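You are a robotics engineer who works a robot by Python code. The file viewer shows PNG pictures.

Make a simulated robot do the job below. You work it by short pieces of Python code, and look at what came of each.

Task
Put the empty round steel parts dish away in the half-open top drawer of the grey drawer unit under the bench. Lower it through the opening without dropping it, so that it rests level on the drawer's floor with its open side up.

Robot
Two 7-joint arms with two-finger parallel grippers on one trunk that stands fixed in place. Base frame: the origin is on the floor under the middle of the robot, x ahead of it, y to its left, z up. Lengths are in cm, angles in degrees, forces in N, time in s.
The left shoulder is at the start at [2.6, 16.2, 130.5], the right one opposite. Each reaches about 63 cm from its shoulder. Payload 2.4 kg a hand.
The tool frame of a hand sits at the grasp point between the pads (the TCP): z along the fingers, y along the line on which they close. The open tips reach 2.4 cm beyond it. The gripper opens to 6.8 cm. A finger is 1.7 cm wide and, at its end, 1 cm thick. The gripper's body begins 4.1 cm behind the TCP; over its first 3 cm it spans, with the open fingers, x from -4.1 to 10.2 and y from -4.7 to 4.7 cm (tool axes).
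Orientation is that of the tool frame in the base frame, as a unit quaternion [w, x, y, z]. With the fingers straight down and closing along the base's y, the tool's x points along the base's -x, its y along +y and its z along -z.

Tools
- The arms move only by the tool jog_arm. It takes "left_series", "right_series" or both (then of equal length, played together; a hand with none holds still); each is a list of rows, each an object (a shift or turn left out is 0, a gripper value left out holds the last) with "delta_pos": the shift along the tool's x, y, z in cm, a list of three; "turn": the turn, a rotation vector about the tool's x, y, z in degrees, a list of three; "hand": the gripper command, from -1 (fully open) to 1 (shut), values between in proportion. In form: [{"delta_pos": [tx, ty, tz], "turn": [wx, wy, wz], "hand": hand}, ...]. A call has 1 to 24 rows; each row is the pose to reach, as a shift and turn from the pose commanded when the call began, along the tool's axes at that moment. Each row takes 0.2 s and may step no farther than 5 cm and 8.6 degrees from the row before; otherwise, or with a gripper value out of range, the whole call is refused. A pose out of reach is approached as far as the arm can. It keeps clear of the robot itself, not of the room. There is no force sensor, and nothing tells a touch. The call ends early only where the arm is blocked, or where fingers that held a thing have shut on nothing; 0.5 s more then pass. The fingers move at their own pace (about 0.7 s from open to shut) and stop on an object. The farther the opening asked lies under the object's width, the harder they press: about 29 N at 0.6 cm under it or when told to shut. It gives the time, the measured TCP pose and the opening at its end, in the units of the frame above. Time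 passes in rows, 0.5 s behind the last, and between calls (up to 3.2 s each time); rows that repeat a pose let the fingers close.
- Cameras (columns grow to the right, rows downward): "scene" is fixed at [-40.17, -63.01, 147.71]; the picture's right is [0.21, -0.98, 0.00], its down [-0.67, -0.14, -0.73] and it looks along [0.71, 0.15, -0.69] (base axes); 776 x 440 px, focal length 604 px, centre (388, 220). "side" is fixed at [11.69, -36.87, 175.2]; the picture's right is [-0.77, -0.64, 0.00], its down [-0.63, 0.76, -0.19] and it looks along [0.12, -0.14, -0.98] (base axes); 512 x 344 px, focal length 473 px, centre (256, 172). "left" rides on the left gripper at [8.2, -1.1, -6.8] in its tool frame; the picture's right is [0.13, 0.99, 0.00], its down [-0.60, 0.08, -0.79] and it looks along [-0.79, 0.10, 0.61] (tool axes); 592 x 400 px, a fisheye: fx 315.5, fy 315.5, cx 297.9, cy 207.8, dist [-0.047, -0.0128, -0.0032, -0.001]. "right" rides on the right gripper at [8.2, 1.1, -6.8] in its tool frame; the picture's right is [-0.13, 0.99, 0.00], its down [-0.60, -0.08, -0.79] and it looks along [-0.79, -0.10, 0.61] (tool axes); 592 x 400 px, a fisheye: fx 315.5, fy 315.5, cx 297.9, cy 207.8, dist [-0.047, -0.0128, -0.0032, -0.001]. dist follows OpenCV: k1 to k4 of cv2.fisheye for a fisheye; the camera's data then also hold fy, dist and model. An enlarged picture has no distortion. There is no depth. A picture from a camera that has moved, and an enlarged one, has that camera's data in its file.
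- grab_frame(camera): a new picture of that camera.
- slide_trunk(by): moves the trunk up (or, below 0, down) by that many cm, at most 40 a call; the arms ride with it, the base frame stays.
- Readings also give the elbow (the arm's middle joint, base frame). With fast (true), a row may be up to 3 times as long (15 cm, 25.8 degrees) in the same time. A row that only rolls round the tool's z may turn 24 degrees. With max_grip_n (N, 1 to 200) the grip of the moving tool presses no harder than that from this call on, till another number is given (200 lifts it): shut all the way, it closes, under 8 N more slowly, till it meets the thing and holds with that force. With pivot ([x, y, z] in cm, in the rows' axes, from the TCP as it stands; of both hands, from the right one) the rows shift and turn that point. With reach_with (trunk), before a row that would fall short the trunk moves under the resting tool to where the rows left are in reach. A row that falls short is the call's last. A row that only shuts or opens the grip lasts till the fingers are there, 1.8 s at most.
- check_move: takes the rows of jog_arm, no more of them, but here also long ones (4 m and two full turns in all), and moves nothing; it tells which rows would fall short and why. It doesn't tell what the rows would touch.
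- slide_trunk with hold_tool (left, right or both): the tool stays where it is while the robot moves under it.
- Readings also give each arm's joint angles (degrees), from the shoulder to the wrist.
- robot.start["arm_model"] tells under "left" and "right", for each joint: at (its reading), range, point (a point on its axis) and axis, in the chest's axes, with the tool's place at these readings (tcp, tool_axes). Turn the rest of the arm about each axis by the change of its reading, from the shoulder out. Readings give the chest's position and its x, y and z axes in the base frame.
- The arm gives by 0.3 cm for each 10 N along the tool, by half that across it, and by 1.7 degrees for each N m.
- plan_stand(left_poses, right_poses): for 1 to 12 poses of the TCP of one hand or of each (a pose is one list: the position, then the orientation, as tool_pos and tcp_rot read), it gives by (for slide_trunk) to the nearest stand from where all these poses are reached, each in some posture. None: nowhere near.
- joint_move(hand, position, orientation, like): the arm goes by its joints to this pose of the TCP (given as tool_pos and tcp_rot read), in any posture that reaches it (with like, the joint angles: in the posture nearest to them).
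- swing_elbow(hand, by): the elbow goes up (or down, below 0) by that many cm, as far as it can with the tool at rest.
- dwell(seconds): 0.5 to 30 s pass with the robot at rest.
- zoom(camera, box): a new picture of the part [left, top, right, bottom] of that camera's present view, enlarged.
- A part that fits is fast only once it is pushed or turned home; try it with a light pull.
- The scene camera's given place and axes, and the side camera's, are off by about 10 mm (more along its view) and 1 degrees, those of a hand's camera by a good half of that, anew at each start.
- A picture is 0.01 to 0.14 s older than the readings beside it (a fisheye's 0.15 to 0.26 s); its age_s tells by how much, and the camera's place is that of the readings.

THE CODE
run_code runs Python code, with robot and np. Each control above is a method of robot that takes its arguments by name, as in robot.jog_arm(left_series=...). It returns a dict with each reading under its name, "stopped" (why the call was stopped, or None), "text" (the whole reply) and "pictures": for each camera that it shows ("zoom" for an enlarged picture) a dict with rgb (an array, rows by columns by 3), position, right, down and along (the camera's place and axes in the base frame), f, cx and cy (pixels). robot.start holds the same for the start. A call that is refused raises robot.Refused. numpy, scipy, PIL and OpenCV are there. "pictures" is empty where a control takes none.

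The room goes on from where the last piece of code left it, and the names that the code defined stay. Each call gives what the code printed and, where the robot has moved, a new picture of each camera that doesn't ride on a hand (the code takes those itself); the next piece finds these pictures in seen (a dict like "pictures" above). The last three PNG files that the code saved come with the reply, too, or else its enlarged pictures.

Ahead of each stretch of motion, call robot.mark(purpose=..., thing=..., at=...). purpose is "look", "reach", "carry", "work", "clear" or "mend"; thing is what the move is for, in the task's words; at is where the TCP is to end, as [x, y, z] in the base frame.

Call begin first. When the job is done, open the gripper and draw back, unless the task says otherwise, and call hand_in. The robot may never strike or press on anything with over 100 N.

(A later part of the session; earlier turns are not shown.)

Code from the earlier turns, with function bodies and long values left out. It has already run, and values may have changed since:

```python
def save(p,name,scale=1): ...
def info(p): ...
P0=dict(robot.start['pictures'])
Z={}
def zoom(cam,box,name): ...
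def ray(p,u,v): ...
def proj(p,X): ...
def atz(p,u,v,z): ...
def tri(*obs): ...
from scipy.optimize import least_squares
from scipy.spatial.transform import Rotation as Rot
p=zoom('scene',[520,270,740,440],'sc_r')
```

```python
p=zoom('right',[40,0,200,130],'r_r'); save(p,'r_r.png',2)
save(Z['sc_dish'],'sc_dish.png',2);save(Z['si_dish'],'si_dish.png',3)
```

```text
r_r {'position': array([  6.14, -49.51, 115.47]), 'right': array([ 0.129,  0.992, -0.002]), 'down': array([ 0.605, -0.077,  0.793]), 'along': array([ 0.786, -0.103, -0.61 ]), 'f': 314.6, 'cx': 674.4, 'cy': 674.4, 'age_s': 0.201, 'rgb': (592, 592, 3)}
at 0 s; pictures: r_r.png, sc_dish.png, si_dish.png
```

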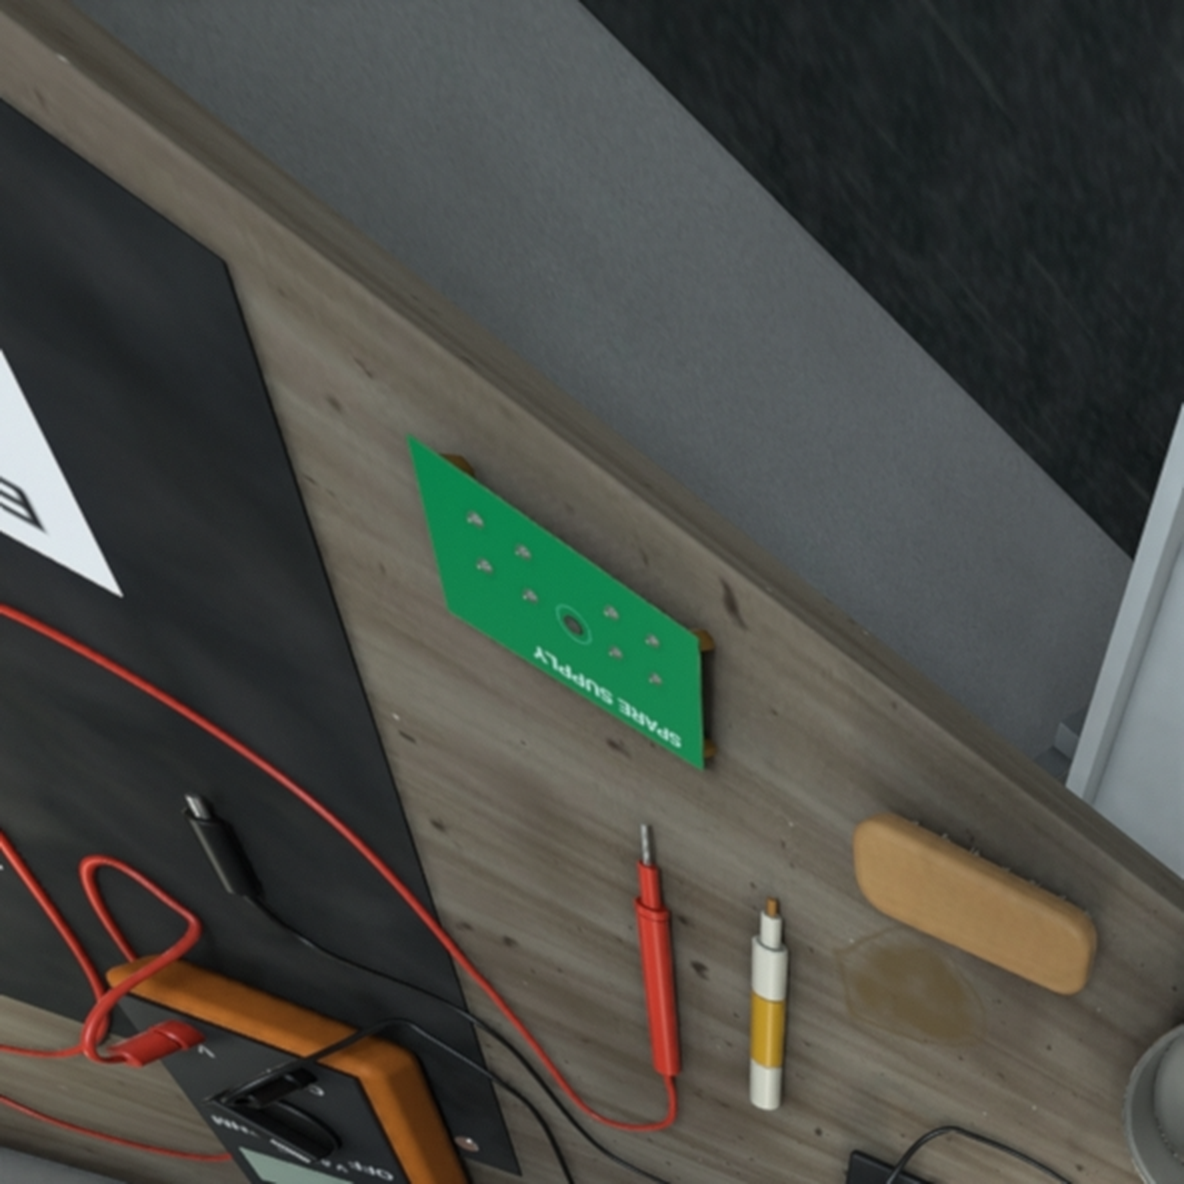

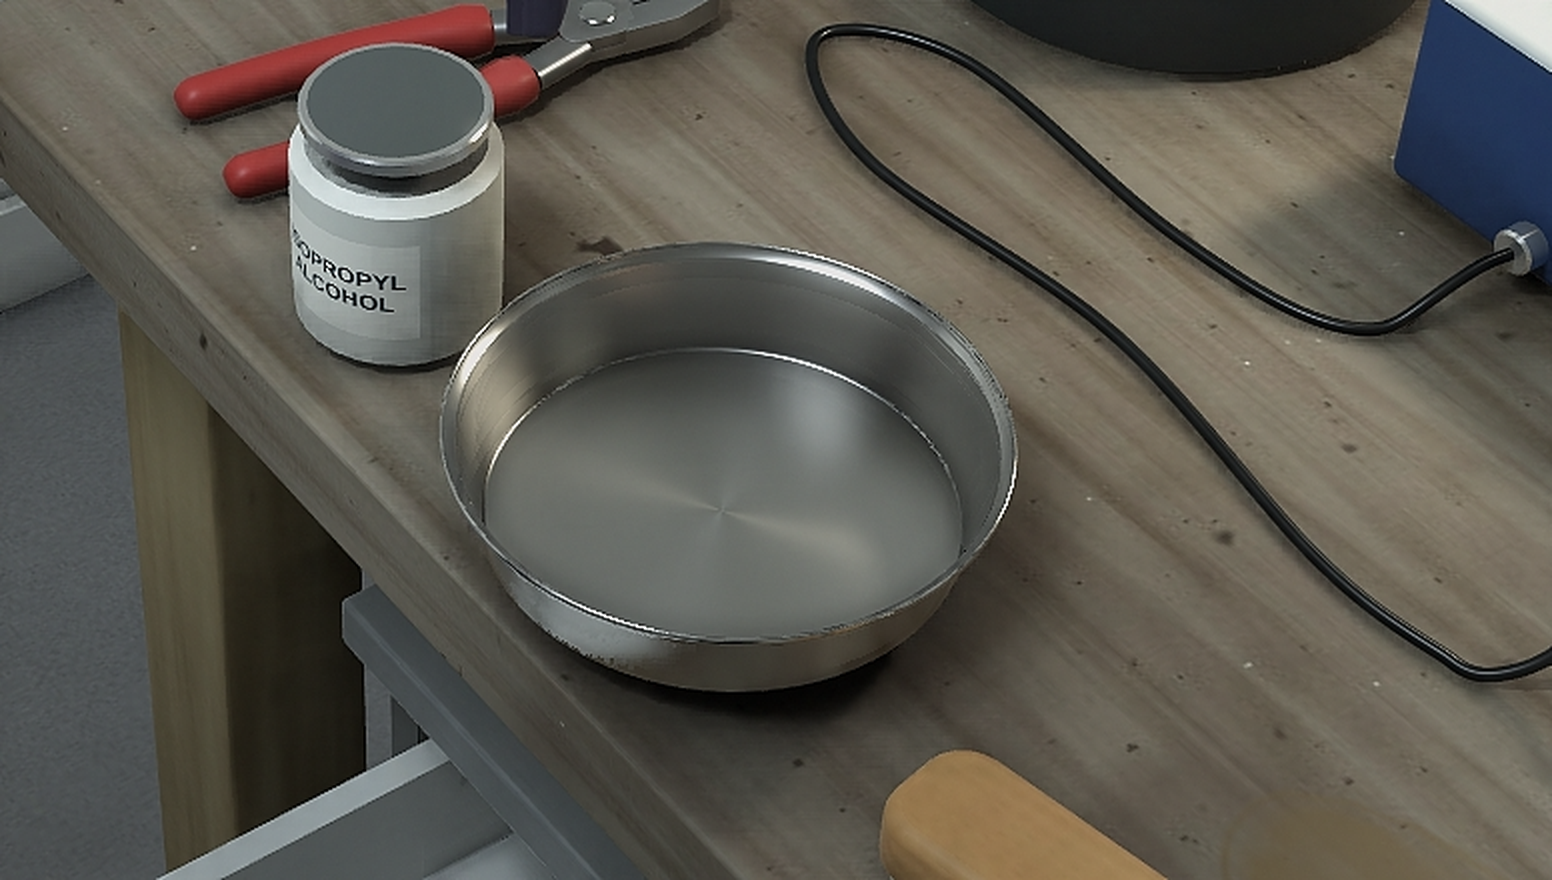

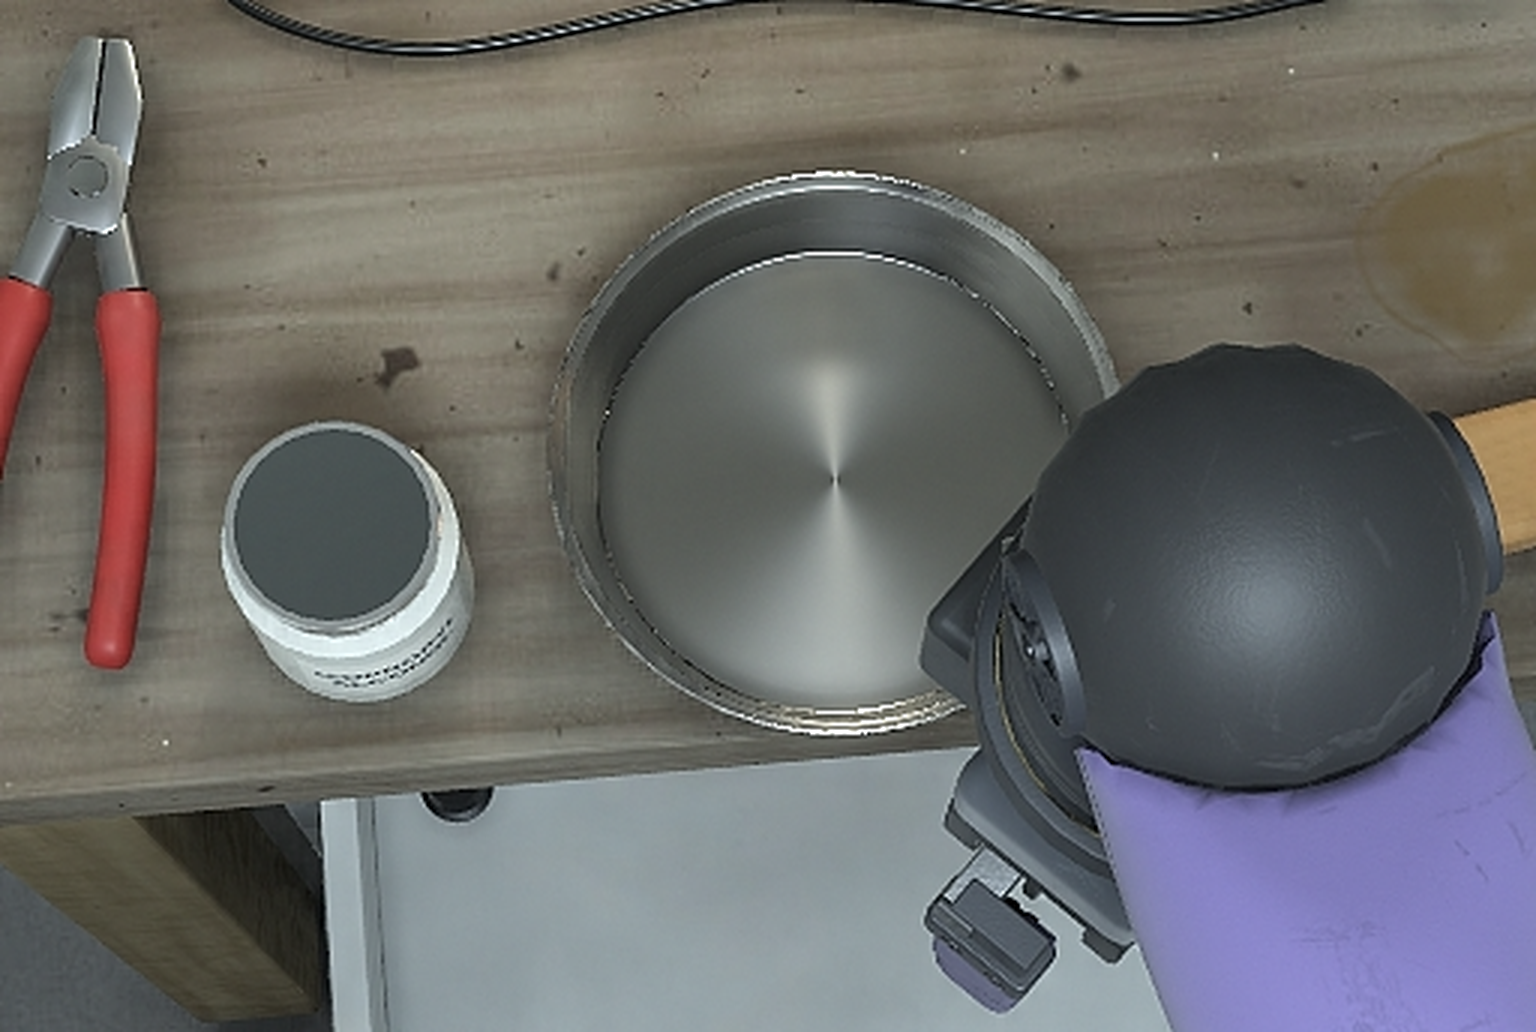

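```python
def qR(q): return Rot.from_quat([q[1],q[2],q[3],q[0]]).as_matrix()
def Rq(R):
    q=Rot.from_matrix(R).as_quat(); return [float(q[3]),float(q[0]),float(q[1]),float(q[2])]
CAM={'scene':'scene','side':'side','left':'left','right':'right'}
def camof(n):
    if n in CAM: return CAM[n]
    return {'sc':'scene','si':'side','r':'right','l':'left'}[n.split('_')[0]]
obs={
'dishc':[('sc_dish',721/2,512/2),('si_dish',836/3,480/3),('r_dish',564/2,677/2),('l_dr',142/2,745/2)],
'lid':[('sc_dish',395/2,102/2),('si_dish',331/3,523/3),('r_dish',999/2,1021/2),('l_dr',452/2,1012/2)],
'b_stain':[('sc_dish',601/2,245/2),('si_dish',399/3,362/3),('r_dish',805/2,955/2)],
'knob1':[('sc_dr',410,159),('r_dish',897/2,409/2),('l_dr',823/2,817/2)],
'knob2':[('sc_dr',468,168),('l_dr',758/2,806/2)],
'eraser':[('sc_dr',509,208),('l_dr',694/2,758/2)],
'f_out':[('sc_dr',64,206),('si_dr',143/2,568/2),('l_dr',1060/2,622/2)],
'f_in':[('sc_dr',82,198),('si_dr',141/2,537/2),('l_dr',1047/2,643/2)],
'handle':[('sc_dr',95,388),('si_dr',387/2,614/2),('l_dr',926/2,278/2)],
'edgespot':[('sc_dish',204/2,341/2),('r_dish',1161/2,762/2),('l_dr',671/2,937/2),('si_dish',266/3,789/3)],
'pivot':[('sc_lh',1043/2,690/2),('si_dish',86/3,175/3),('r_dish',882/2,1173/2),('l_dr',648/2,1156/2)],
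'b_1':[('sc_dish',1224/2,537/2),('si_dish',1070/3,72/3),('r_dish',132/2,794/2)],
'b_2':[('sc_dish',1248/2,665/2),('si_dish',1215/3,155/3),('r_dish',23/2,652/2)],
'b_3':[('sc_dish',1131/2,747/2),('si_dish',1248/3,308/3),('r_dish',59/2,509/2)],
'b_4':[('sc_dish',798/2,763/2),('r_dish',358/2,368/2)],
'b_5':[('sc_dish',193/2,248/2),('si_dish',165/3,742/3),('l_dr',706/2,995/2)],
'b_6':[('sc_r',770/2,353/2),('si_r',480/2,264/2),('r_r',700/2,968/2)],
'b_7':[('sc_r',277/2,621/2),('si_r',499/2,639/2),('r_r',730/2,598/2)],
'b_8':[('sc_r',955/2,705/2),('si_r',712/2,349/2),('r_r',396/2,716/2)],
'pcb':[('sc_r',506/2,637/2),('si_r',591/2,544/2),('r_r',573/2,624/2)],
'pcb1':[('sc_r',465/2,492/2),('si_r',500/2,496/2),('r_r',703/2,769/2)],
'pcb2':[('sc_r',549/2,797/2),('si_r',681/2,591/2),('r_r',409/2,436/2)],
'b_corner':[('sc_lh',281/2,711/2),('l_dr',948/2,1139/2)],
'd_in':[('sc_dr',125,246),('si_dr',224/2,503/2)],
}
st=robot.start
TP={h:(np.array(st[h+'_tool_pos']),qR(st[h+'_tcp_rot'])) for h in ['left','right']}
# tool-frame marks: (picture, (pos,R), kind, sign, u, v)
tobs=[('right',TP['right'],'so',-1,365/2,635/2),('right',TP['right'],'si',-1,463/2,638/2),('right',TP['right'],'si',1,749/2,624/2),('right',TP['right'],'so',1,862/2,608/2),
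('left',TP['left'],'so',-1,299/2,603/2),('left',TP['left'],'si',-1,404/2,617/2),('left',TP['left'],'si',1,684/2,635/2),('left',TP['left'],'so',1,787/2,633/2),
('sc_lh',TP['right'],'so',-1,891/2,369/2),('sc_lh',TP['right'],'si',-1,808/2,361/2),('sc_lh',TP['right'],'si',1,609/2,341/2),
('right',TP['right'],'tip',-1,433/2,295/2),('right',TP['right'],'tip',1,783/2,257/2),('left',TP['left'],'tip',-1,385/2,259/2),('left',TP['left'],'tip',1,731/2,290/2),
('sc_lh',TP['right'],'tip',1,535/2,670/2),('sc_lh',TP['right'],'tip',-1,941/2,717/2)]
cams=['scene','side','left','right']
def corr(p,c):
    A=np.stack([p['right'],p['down'],p['along']],1)
    U,_,Vt=np.linalg.svd(A);A=U@Vt
    A2=A@Rot.from_rotvec(np.radians(c[3:])).as_matrix()
    q=dict(p);q['position']=np.array(p['position'])+A@c[:3];q['right'],q['down'],q['along']=A2.T
    return q
def solve():
    global CC,PT,ZB,G
    names=list(obs)
    X0=np.concatenate([tri(*[(Z[n],u,v) for n,u,v in obs[k]])[0] for k in names])
    x0=np.concatenate([np.zeros(24),[2,1.7,3,-5,0.5],[80],X0])
    def res(x,verbose=False):
        C={c:x[6*i:6*i+6] for i,c in enumerate(cams)};g=x[24:29];zb=x[29];X=x[30:].reshape(-1,3)
        Q={n:corr(Z[n],C[camof(n)]) for n in Z}
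        r=[]
        for c in cams:
            s=1 if c in('scene','side') else .55
            r+=list(C[c]/(s*np.array([.7,.7,1.2,.7,.7,.7])))
        for k,Xk in zip(names,X):
            for n,u,v in obs[k]:
                e=(proj(Q[n],Xk)[0]-[u,v]);r+=list(e/0.8)
                if verbose and np.abs(e).max()>1.2: print(k,n,e)
            if k.startswith('b_'): r.append((Xk[2]-zb)/0.03)
        for n,(t,R),kind,s,u,v in tobs:
            L={'so':[g[0],s*g[2],g[3]],'si':[g[0],s*g[1],g[3]],'tip':[g[4],s*3.4,2.4]}[kind]
            e=proj(Q[n],t+R@np.array(L))[0]-[u,v]; r+=list(e/(3 if kind=='tip' else 2.5))
            if verbose: print(n,kind,s,e)
        return np.array(r)
    s=least_squares(res,x0,loss='soft_l1');x=s.x;res(x,True)
    CC={c:x[6*i:6*i+6] for i,c in enumerate(cams)};ZB=x[29];G=x[24:29];PT=dict(zip(names,x[30:].reshape(-1,3)))
    cov=np.linalg.inv(s.jac.T@s.jac);sd=np.sqrt(np.diag(cov))
    print(CC,'\nG',G,'ZB',ZB,sd[29:33])
    for k in names: print(k,PT[k])
def C(n): return corr(Z[n],CC[camof(n)])
solve()
```

```text
dishc sc_dish [-0.178 -1.361]
b_stain si_dish [-1.337  0.283]
knob1 r_dish [ 1.209 -0.054]
knob2 l_dr [-0.545  1.576]
b_7 r_r [0.44  2.206]
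b_corner l_dr [-1.597  0.328]
right so -1 [-0.045  0.15 ]
right si -1 [0.666 0.264]
right si 1 [0.483 0.108]
right so 1 [-0.201  0.491]
left so -1 [-0.16  -0.031]
left si -1 [-0.032  0.574]
left si 1 [ 0.314 -0.001]
left so 1 [-0.028 -0.036]
sc_lh so -1 [0.059 0.95 ]
sc_lh si -1 [0.856 0.769]
sc_lh si 1 [1.127 0.576]
right tip -1 [ 0.401 -1.951]
right tip 1 [-0.941 -0.601]
left tip -1 [ 0.925 -0.291]
left tip 1 [ 0.028 -0.449]
sc_lh tip 1 [ 1.869 -1.291]
sc_lh tip -1 [-3.654 -2.027]
{'scene': array([ 0.192, -0.019, -0.2  ,  0.909,  0.15 ,  0.721]), 'side': array([-0.309,  0.349,  1.264,  0.039, -0.364, -0.727]), 'left': array([ 0.743,  0.09 , -0.042, -0.204,  0.044, -0.031]), 'right': array([-0.264,  0.077, -0.132,  0.224,  0.283,  0.459])} 
G [ 1.667  1.571  2.846 -4.838  0.653] ZB 79.63416069429037 [0.224 0.406 0.144 0.273]
dishc [ 26.887 -57.673  80.889]
lid [ 34.566 -47.296  87.172]
b_stain [ 38.295 -52.697  79.645]
knob1 [ 35.087 -47.764  50.32 ]
knob2 [ 35.059 -52.852  50.346]
eraser [ 32.527 -56.894  49.074]
f_out [ 20.112 -22.735  57.031]
f_in [ 21.204 -23.824  56.928]
handle [  8.6   -28.819  51.269]
edgespot [ 33.408 -41.743  78.425]
pivot [ 47.738 -50.994  81.079]
b_1 [ 29.647 -71.002  79.636]
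b_2 [ 25.078 -71.752  79.633]
b_3 [ 21.652 -68.924  79.638]
b_4 [ 19.541 -60.692  79.631]
b_5 [ 36.024 -40.853  79.631]
b_6 [ 15.33  -84.778  79.634]
b_7 [  4.596 -72.172  79.647]
b_8 [  5.479 -88.214  79.621]
pcb [  4.364 -77.385  80.992]
pcb1 [  8.44  -76.527  80.887]
pcb2 [  0.359 -78.277  80.89 ]
b_corner [ 44.804 -30.283  79.626]
d_in [ 19.206 -27.763  54.285]
at 0 s; pictures: none, as the robot has not moved
```

```python
rim={'sc_dish':[(440,430),(1018,455),(730,242),(720,643),(500,311),(900,288),(980,550),(520,576),(860,622),(600,259)],
'si_dish':[(548,460),(835,170),(835,737),(640,245),(1040,255),(640,665),(1115,380)],
'r_dish':[(235,680),(861,735),(580,972),(520,421),(330,880),(780,905),(300,515),(750,510)]}
flo={'sc_dish':[(720,349),(484,505),(963,530),(570,382),(880,397),(620,360),(820,365)],
'si_dish':[(835,252),(599,470),(660,322),(980,297),(1055,400),(660,635)],
'r_dish':[(309,620),(811,680),(580,874),(400,810),(740,820),(790,575),(340,490)]}
sc={'sc_dish':2,'si_dish':3,'r_dish':2}
def fitc(D,x0):
    def r(x):
        return [np.linalg.norm(atz(C(n),u/sc[n],v/sc[n],x[2])[:2]-x[:2])-x[3] for n in D for u,v in D[n]]
    s=least_squares(r,x0);print(s.x,np.round(s.fun,2));return s.x
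RIM=fitc(rim,[27,-57.7,84,7.5]);FLO=fitc(flo,[27,-57.7,81,6.5])
print('bench edge')
for n,u,v in [('si_dish',5/3,795/3),('si_dish',600/3,753/3),('si_r',400/2,668/2),('si_r',880/2,632/2),('r_dish',180/2,30/2),('r_dish',1100/2,745/2),('sc_dish',100/2,235/2),('sc_dish',700/2,830/2)]:
    print(n,atz(C(n),u,v,ZB))
print('drawer top')
for n,u,v in [('sc_dr',125,246),('sc_dr',420,92),('sc_dr',243,438),('sc_dr',585,438),('sc_dr',676,377),('si_dr',224/2,503/2),('si_dr',765/2,458/2),('si_dr',197/2,68/2),('l_dr',98/2,5/2),('l_dr',136/2,343/2),('l_dr',988/2,584/2),('l_dr',823/2,895/2),('l_dr',540/2,3/2),('r_dish',929/2,540/2),('r_dish',1182/2,247/2),('r_r',1082/2,797/2),('r_r',1182/2,480/2)]:
    print(n,u,v,atz(C(n),u,v,54.3))
print('cab top corner',tri((C('sc_dish'),343/2,602/2),(C('l_dr'),853/2,954/2)))
for z in (48.2,48.7,49.2):
  print('floor',z)
  for n,u,v in [('sc_dr',148,279),('sc_dr',444,121),('l_dr',229/2,5/2),('l_dr',251/2,420/2),('r_dish',890/2,508/2),('r_dish',1182/2,155/2)]:
    print(n,u,v,atz(C(n),u,v,z))
```

```text
[ 26.923 -57.661  83.77    7.531] [-0.06  0.03  0.03  0.05 -0.04  0.03  0.    0.06 -0.09 -0.05 -0.07  0.03
  0.08 -0.02 -0.06  0.1  -0.07 -0.01 -0.03 -0.02  0.07  0.17  0.   -0.1
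 -0.02]
[ 26.852 -57.701  80.919   6.375] [-0.02 -0.04  0.01 -0.03 -0.02  0.02  0.08 -0.06 -0.04  0.05 -0.02 -0.15
 -0.03 -0.1   0.02  0.02  0.07 -0.    0.03  0.22]
bench edge
si_dish [ 38.28  -37.035  79.634]
si_dish [ 26.99  -48.14   79.634]
si_r [  7.069 -68.539  79.634]
si_r [ -7.19  -82.693  79.634]
r_dish [ 13.208 -61.965  79.634]
r_dish [ 31.739 -43.707  79.634]
sc_dish [ 36.068 -38.014  79.634]
sc_dish [ 16.88  -58.564  79.634]
drawer top
sc_dr 125 246 [ 19.197 -27.771  54.3  ]
sc_dr 420 92 [ 39.488 -47.773  54.3  ]
sc_dr 243 438 [  5.375 -41.55   54.3  ]
sc_dr 585 438 [ 10.039 -65.35   54.3  ]
sc_dr 676 377 [ 16.059 -71.398  54.3  ]
si_dr 112.0 251.5 [ 19.202 -27.759  54.3  ]
si_dr 382.5 229.0 [ -1.54  -48.589  54.3  ]
si_dr 98.5 34.0 [ 36.183 -44.7    54.3  ]
l_dr 49.0 2.5 [  7.029 -62.396  54.3  ]
l_dr 68.0 171.5 [ 16.488 -71.991  54.3  ]
l_dr 494.0 292.0 [ 19.295 -27.867  54.3  ]
l_dr 411.5 447.5 [ 39.493 -47.908  54.3  ]
l_dr 270.0 1.5 [  4.4   -42.552  54.3  ]
r_dish 464.5 270.0 [ 38.764 -46.99   54.3  ]
r_dish 591.0 123.5 [ 29.048 -37.347  54.3  ]
r_r 541.0 398.5 [ 15.283 -70.539  54.3  ]
r_r 591.0 240.0 [  2.889 -58.495  54.3  ]
cab top corner (array([ 41.5 , -43.89,  59.69]), [0.2, 0.2])
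floor 48.2
sc_dr 148 279 [ 20.337 -28.452  48.2  ]
sc_dr 444 121 [ 41.666 -49.591  48.2  ]
l_dr 114.5 2.5 [  5.548 -61.374  48.2  ]
l_dr 125.5 210.0 [ 18.894 -74.629  48.2  ]
r_dish 445.0 254.0 [ 40.287 -48.399  48.2  ]
r_dish 591.0 77.5 [ 28.155 -36.374  48.2  ]
floor 48.7
sc_dr 148 279 [ 20.033 -28.627  48.7  ]
sc_dr 444 121 [ 41.255 -49.66   48.7  ]
l_dr 114.5 2.5 [  5.606 -60.976  48.7  ]
l_dr 125.5 210.0 [ 18.859 -74.139  48.7  ]
r_dish 445.0 254.0 [ 40.033 -48.41   48.7  ]
r_dish 591.0 77.5 [ 27.991 -36.474  48.7  ]
floor 49.2
sc_dr 148 279 [ 19.729 -28.801  49.2  ]
sc_dr 444 121 [ 40.844 -49.728  49.2  ]
l_dr 114.5 2.5 [  5.665 -60.579  49.2  ]
l_dr 125.5 210.0 [ 18.824 -73.649  49.2  ]
r_dish 445.0 254.0 [ 39.779 -48.42   49.2  ]
r_dish 591.0 77.5 [ 27.827 -36.573  49.2  ]
at 0 s; pictures: none, as the robot has not moved
```

```python
A=np.array([1,-1,0])/2**.5;B=np.array([1,1,0])/2**.5;UP=np.array([0,0,1.])
def ab(a,b,z): return a*A+b*B+z*UP
def toab(X): X=np.array(X);return np.array([X@A,X@B,X[2]])
def Rg(tilt):
    t=np.radians(tilt);z=-UP*np.cos(t)+A*np.sin(t);x=-B;y=np.cross(z,x);return np.stack([x,y,z],1)
print(toab(RIM[:3]),Rg(19))
def pose(p,R): return [float(v) for v in p]+Rq(R)
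g=pose(ab(52.5,-21.75,83.8),Rg(19));u=pose(ab(35.5,-22,87),Rg(19));d=pose(ab(40,-22,52.5),Rg(19))
for L in ([g],[g,u],[d],[g,u,d]):
    print(robot.plan_stand(right_poses=L)['text'])
p=zoom('scene',[385,195,505,285],'sc_d6'); save(p,'sc_d6.png',2)
p=zoom('right',[250,45,330,125],'r_d6'); save(p,'r_d6.png',2)
p=zoom('left',[0,35,50,110],'l_d6'); save(p,'l_d6.png',2)
```

```text
[ 59.81  -21.735  83.77 ] [[-0.707 -0.669  0.23 ]
 [-0.707  0.669 -0.23 ]
 [-0.    -0.326 -0.946]]
by: -20.0
by: -20.0
by: -40.0
by: -40.0
sc_d6 {'position': array([-40.17, -63.01, 147.71]), 'right': array([ 0.206, -0.979,  0.   ]), 'down': array([-0.672, -0.142, -0.727]), 'along': array([ 0.711,  0.15 , -0.687]), 'f': 2955.1, 'cx': 109.3, 'cy': 122.2, 'age_s': 0.08, 'rgb': (440, 776, 3)}
r_d6 {'position': array([  6.14, -49.51, 115.47]), 'right': array([ 0.129,  0.992, -0.002]), 'down': array([ 0.605, -0.077,  0.793]), 'along': array([ 0.786, -0.103, -0.61 ]), 'f': 1887.6, 'cx': 349.8, 'cy': 1100.3, 'age_s': 0.201, 'rgb': (592, 592, 3)}
l_d6 {'position': array([ 14.01,  -5.21, 119.69]), 'right': array([-0.129,  0.992, -0.   ]), 'down': array([0.606, 0.079, 0.792]), 'along': array([ 0.785,  0.102, -0.611]), 'f': 349.3, 'cx': 748.8, 'cy': 748.8, 'age_s': 0.183, 'rgb': (592, 592, 3)}
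at 0 s; pictures: scene, side, sc_d6.png, r_d6.png, l_d6.png
```

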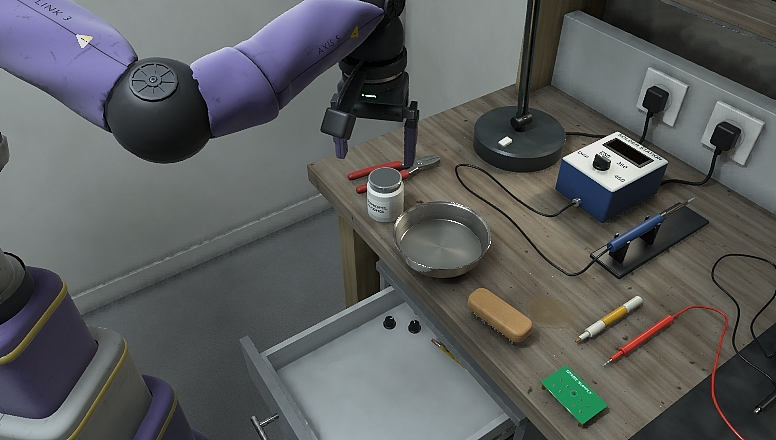

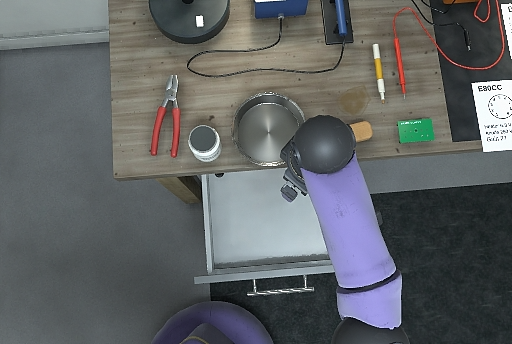

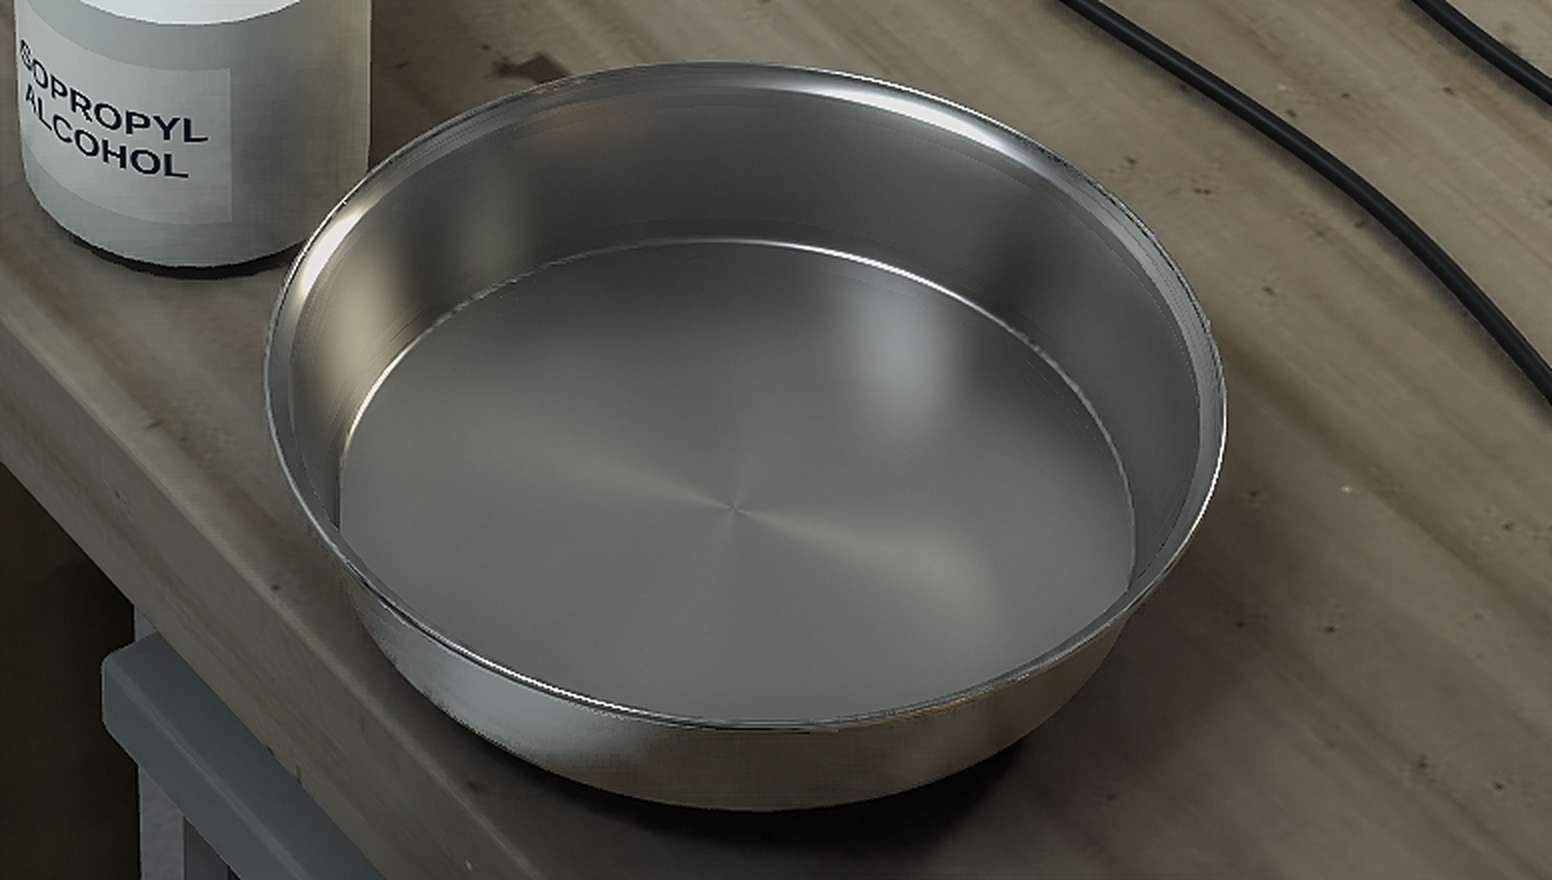

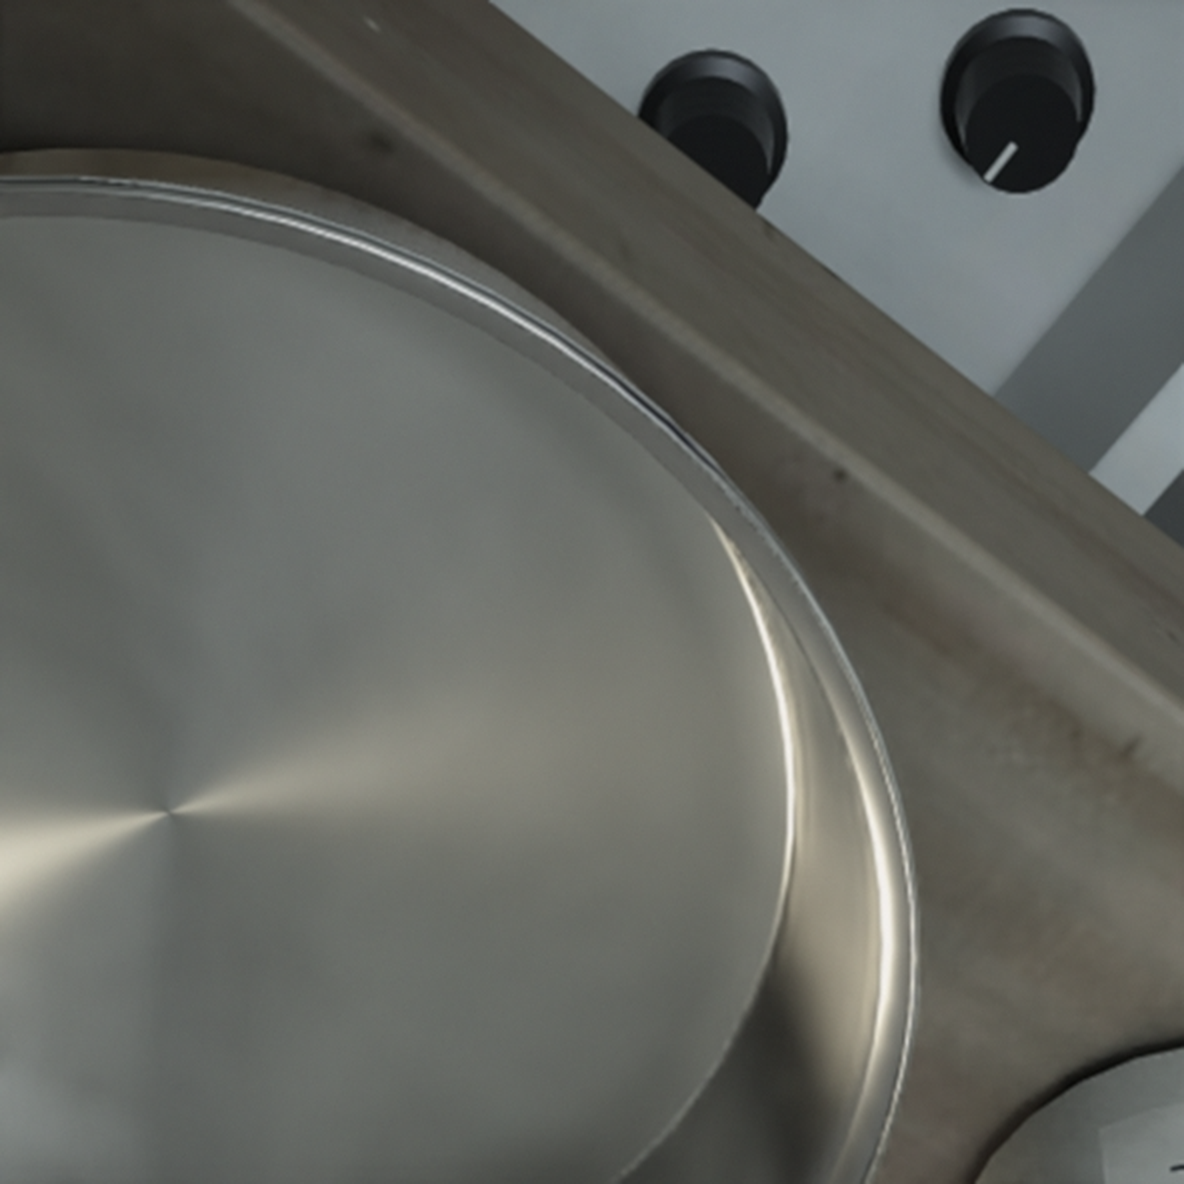

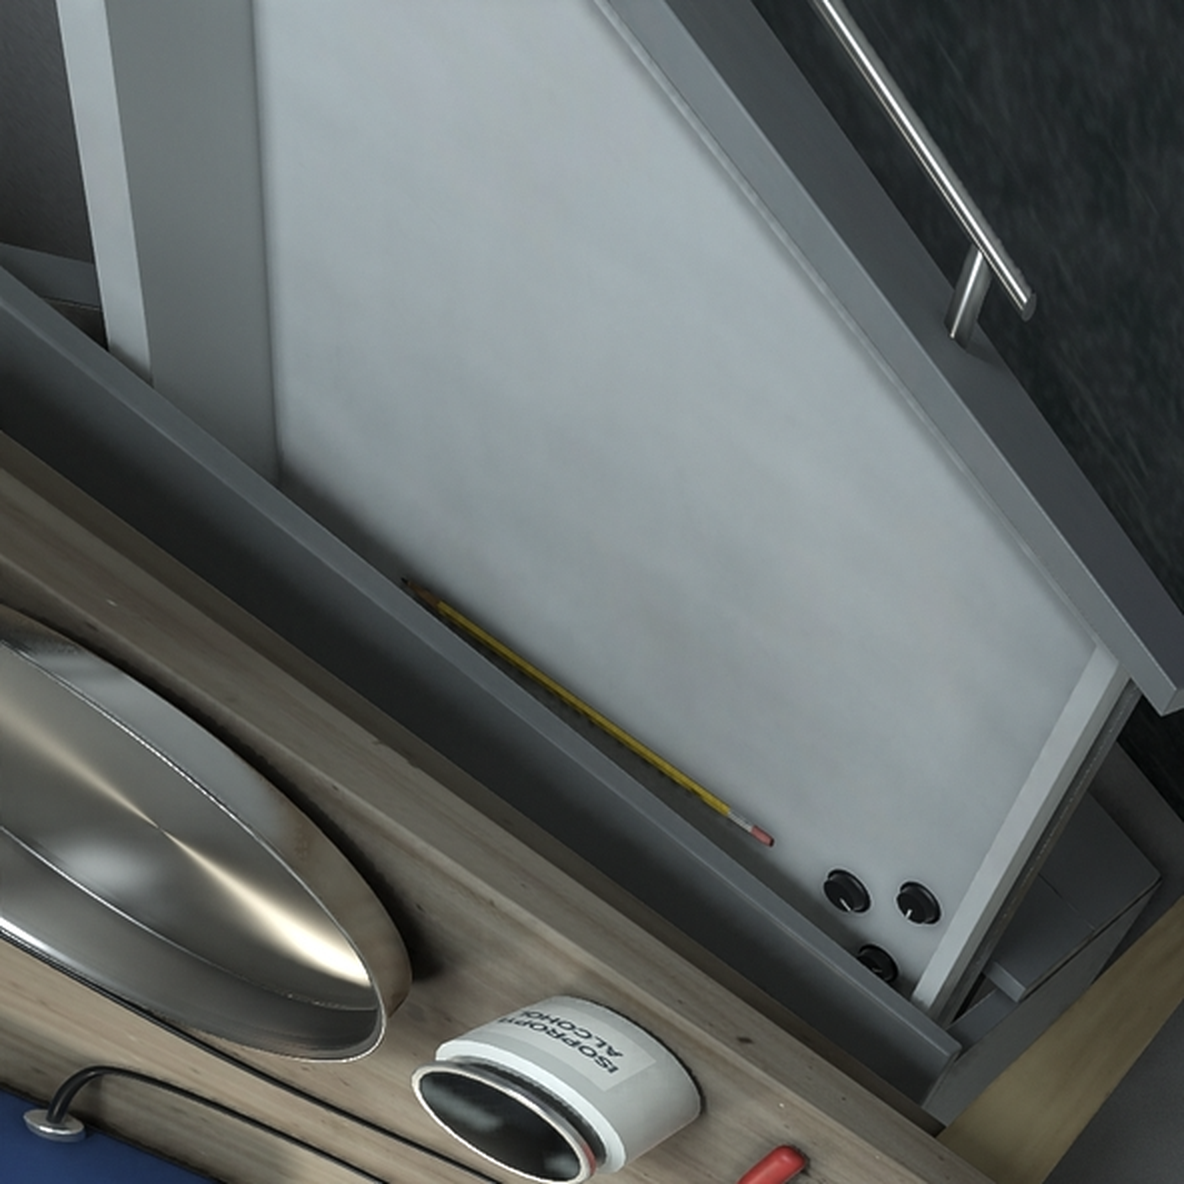

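```python
from scipy.spatial.transform import Slerp
cmd=[np.array(st['right_tool_pos'],float),qR([0,0,1,0])]
def rows_for(poses,base=None):
    p0,R0=base or cmd;out=[]
    for p,R,h in poses:
        r={'delta_pos':[float(v) for v in R0.T@(p-p0)],'turn':[float(v) for v in np.degrees(Rot.from_matrix(R0.T@R).as_rotvec())]}
        if h is not None:r['hand']=float(h)
        out.append(r)
    return out
for z in (103.8,99.8,95.8,91.8,83.8):
    print(z,robot.check_move(right_series=rows_for([(ab(52.5,-21.75,z),Rg(17),None)]))['text'])
for a,z in ((35.5,103),(35.5,110),(35.5,98),(40,92),(40,88),(40,84)):
    print(a,z,robot.check_move(right_series=rows_for([(ab(a,-22,z),Rg(17),None)]))['text'])
```

```text
103.8 every row is in reach
99.8 every row is in reach
95.8 every row is in reach
91.8 every row is in reach
83.8 right hand would fall short: row 1 (row 1: the arm is stretched; short by 2.2 cm and 4.0 degrees; the last pose is in reach with the trunk moved by -10.0 cm; with reach_with the robot looks for a place from which the rows are in reach)
35.5 103 every row is in reach
35.5 110 every row is in reach
35.5 98 every row is in reach
40 92 every row is in reach
40 88 every row is in reach
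40 84 every row is in reach
at 0 s; pictures: scene, side
```

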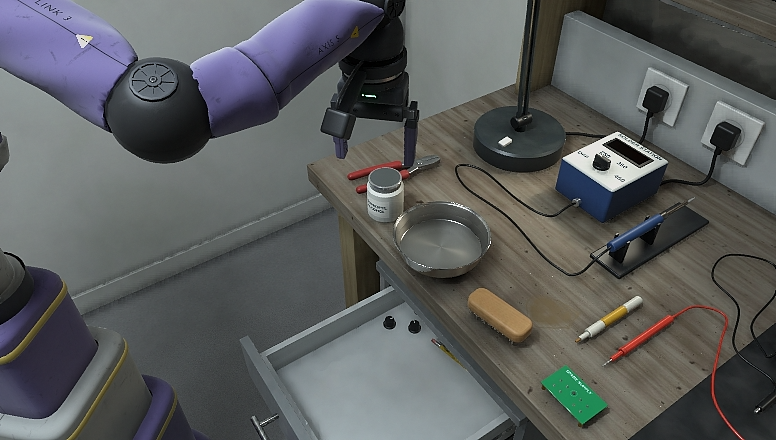

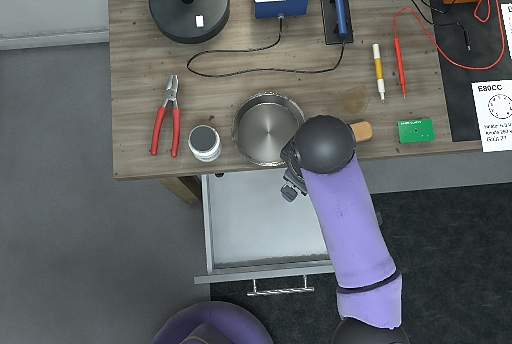

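```python
TILT=17
grasp=ab(59.8-7.27,-21.76,83.8)
robot.mark(purpose='reach',thing='round steel parts dish',at=[float(v) for v in grasp])
r=robot.slide_trunk(by=-14);print(r['text']);last=r
p=robot.grab_frame(camera='right')['pictures']['right'];Z['r_1']=p;save(p,'r_1.png',2)
p=zoom('right',[150,40,400,260],'r_1z');save(p,'r_1z.png',2)
p=zoom('left',[20,0,200,130],'l_1z');save(p,'l_1z.png',2)
```

```text
t: 2.3
left_tool_pos: [22.26, -4.27, 98.98]
left_tcp_rot: [0.0, 0.0, 1.0, -0.001]
left_width: 6.79
left_joint angles: [68.4, 4.0, -72.3, 120.6, 73.7, -115.7, 108.8]
left_elbow: [25.61, 15.47, 106.53]
right_tool_pos: [14.17, -50.58, 94.73]
right_tcp_rot: [-0.001, 0.0, 1.0, -0.001]
right_width: 6.79
right_joint angles: [-28.2, 51.9, 63.4, 89.2, 56.1, -110.1, -36.8]
right_elbow: [-2.28, -36.38, 104.97]
trunk travel left (down, up): [-37.8, 47.2]
chest position: [2.53, 0.4, 116.7]
chest axes: [[0.9969, -0.0002, -0.0786], [0.0, 1.0, -0.0031], [0.0786, 0.0031, 0.9969]]
r_1z {'position': array([  5.87, -49.51, 101.45]), 'right': array([ 0.129,  0.992, -0.004]), 'down': array([ 0.606, -0.076,  0.792]), 'along': array([ 0.785, -0.104, -0.611]), 'f': 606.7, 'cx': 359.0, 'cy': 444.1, 'age_s': 0.223, 'rgb': (592, 592, 3)}
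l_1z {'position': array([ 14.  ,  -5.37, 105.76]), 'right': array([-0.129,  0.992, -0.002]), 'down': array([0.605, 0.08 , 0.792]), 'along': array([ 0.786,  0.101, -0.61 ]), 'f': 314.6, 'cx': 674.4, 'cy': 674.4, 'age_s': 0.171, 'rgb': (592, 592, 3)}
at 2 s; pictures: scene, side, r_1.png, r_1z.png, l_1z.png
```

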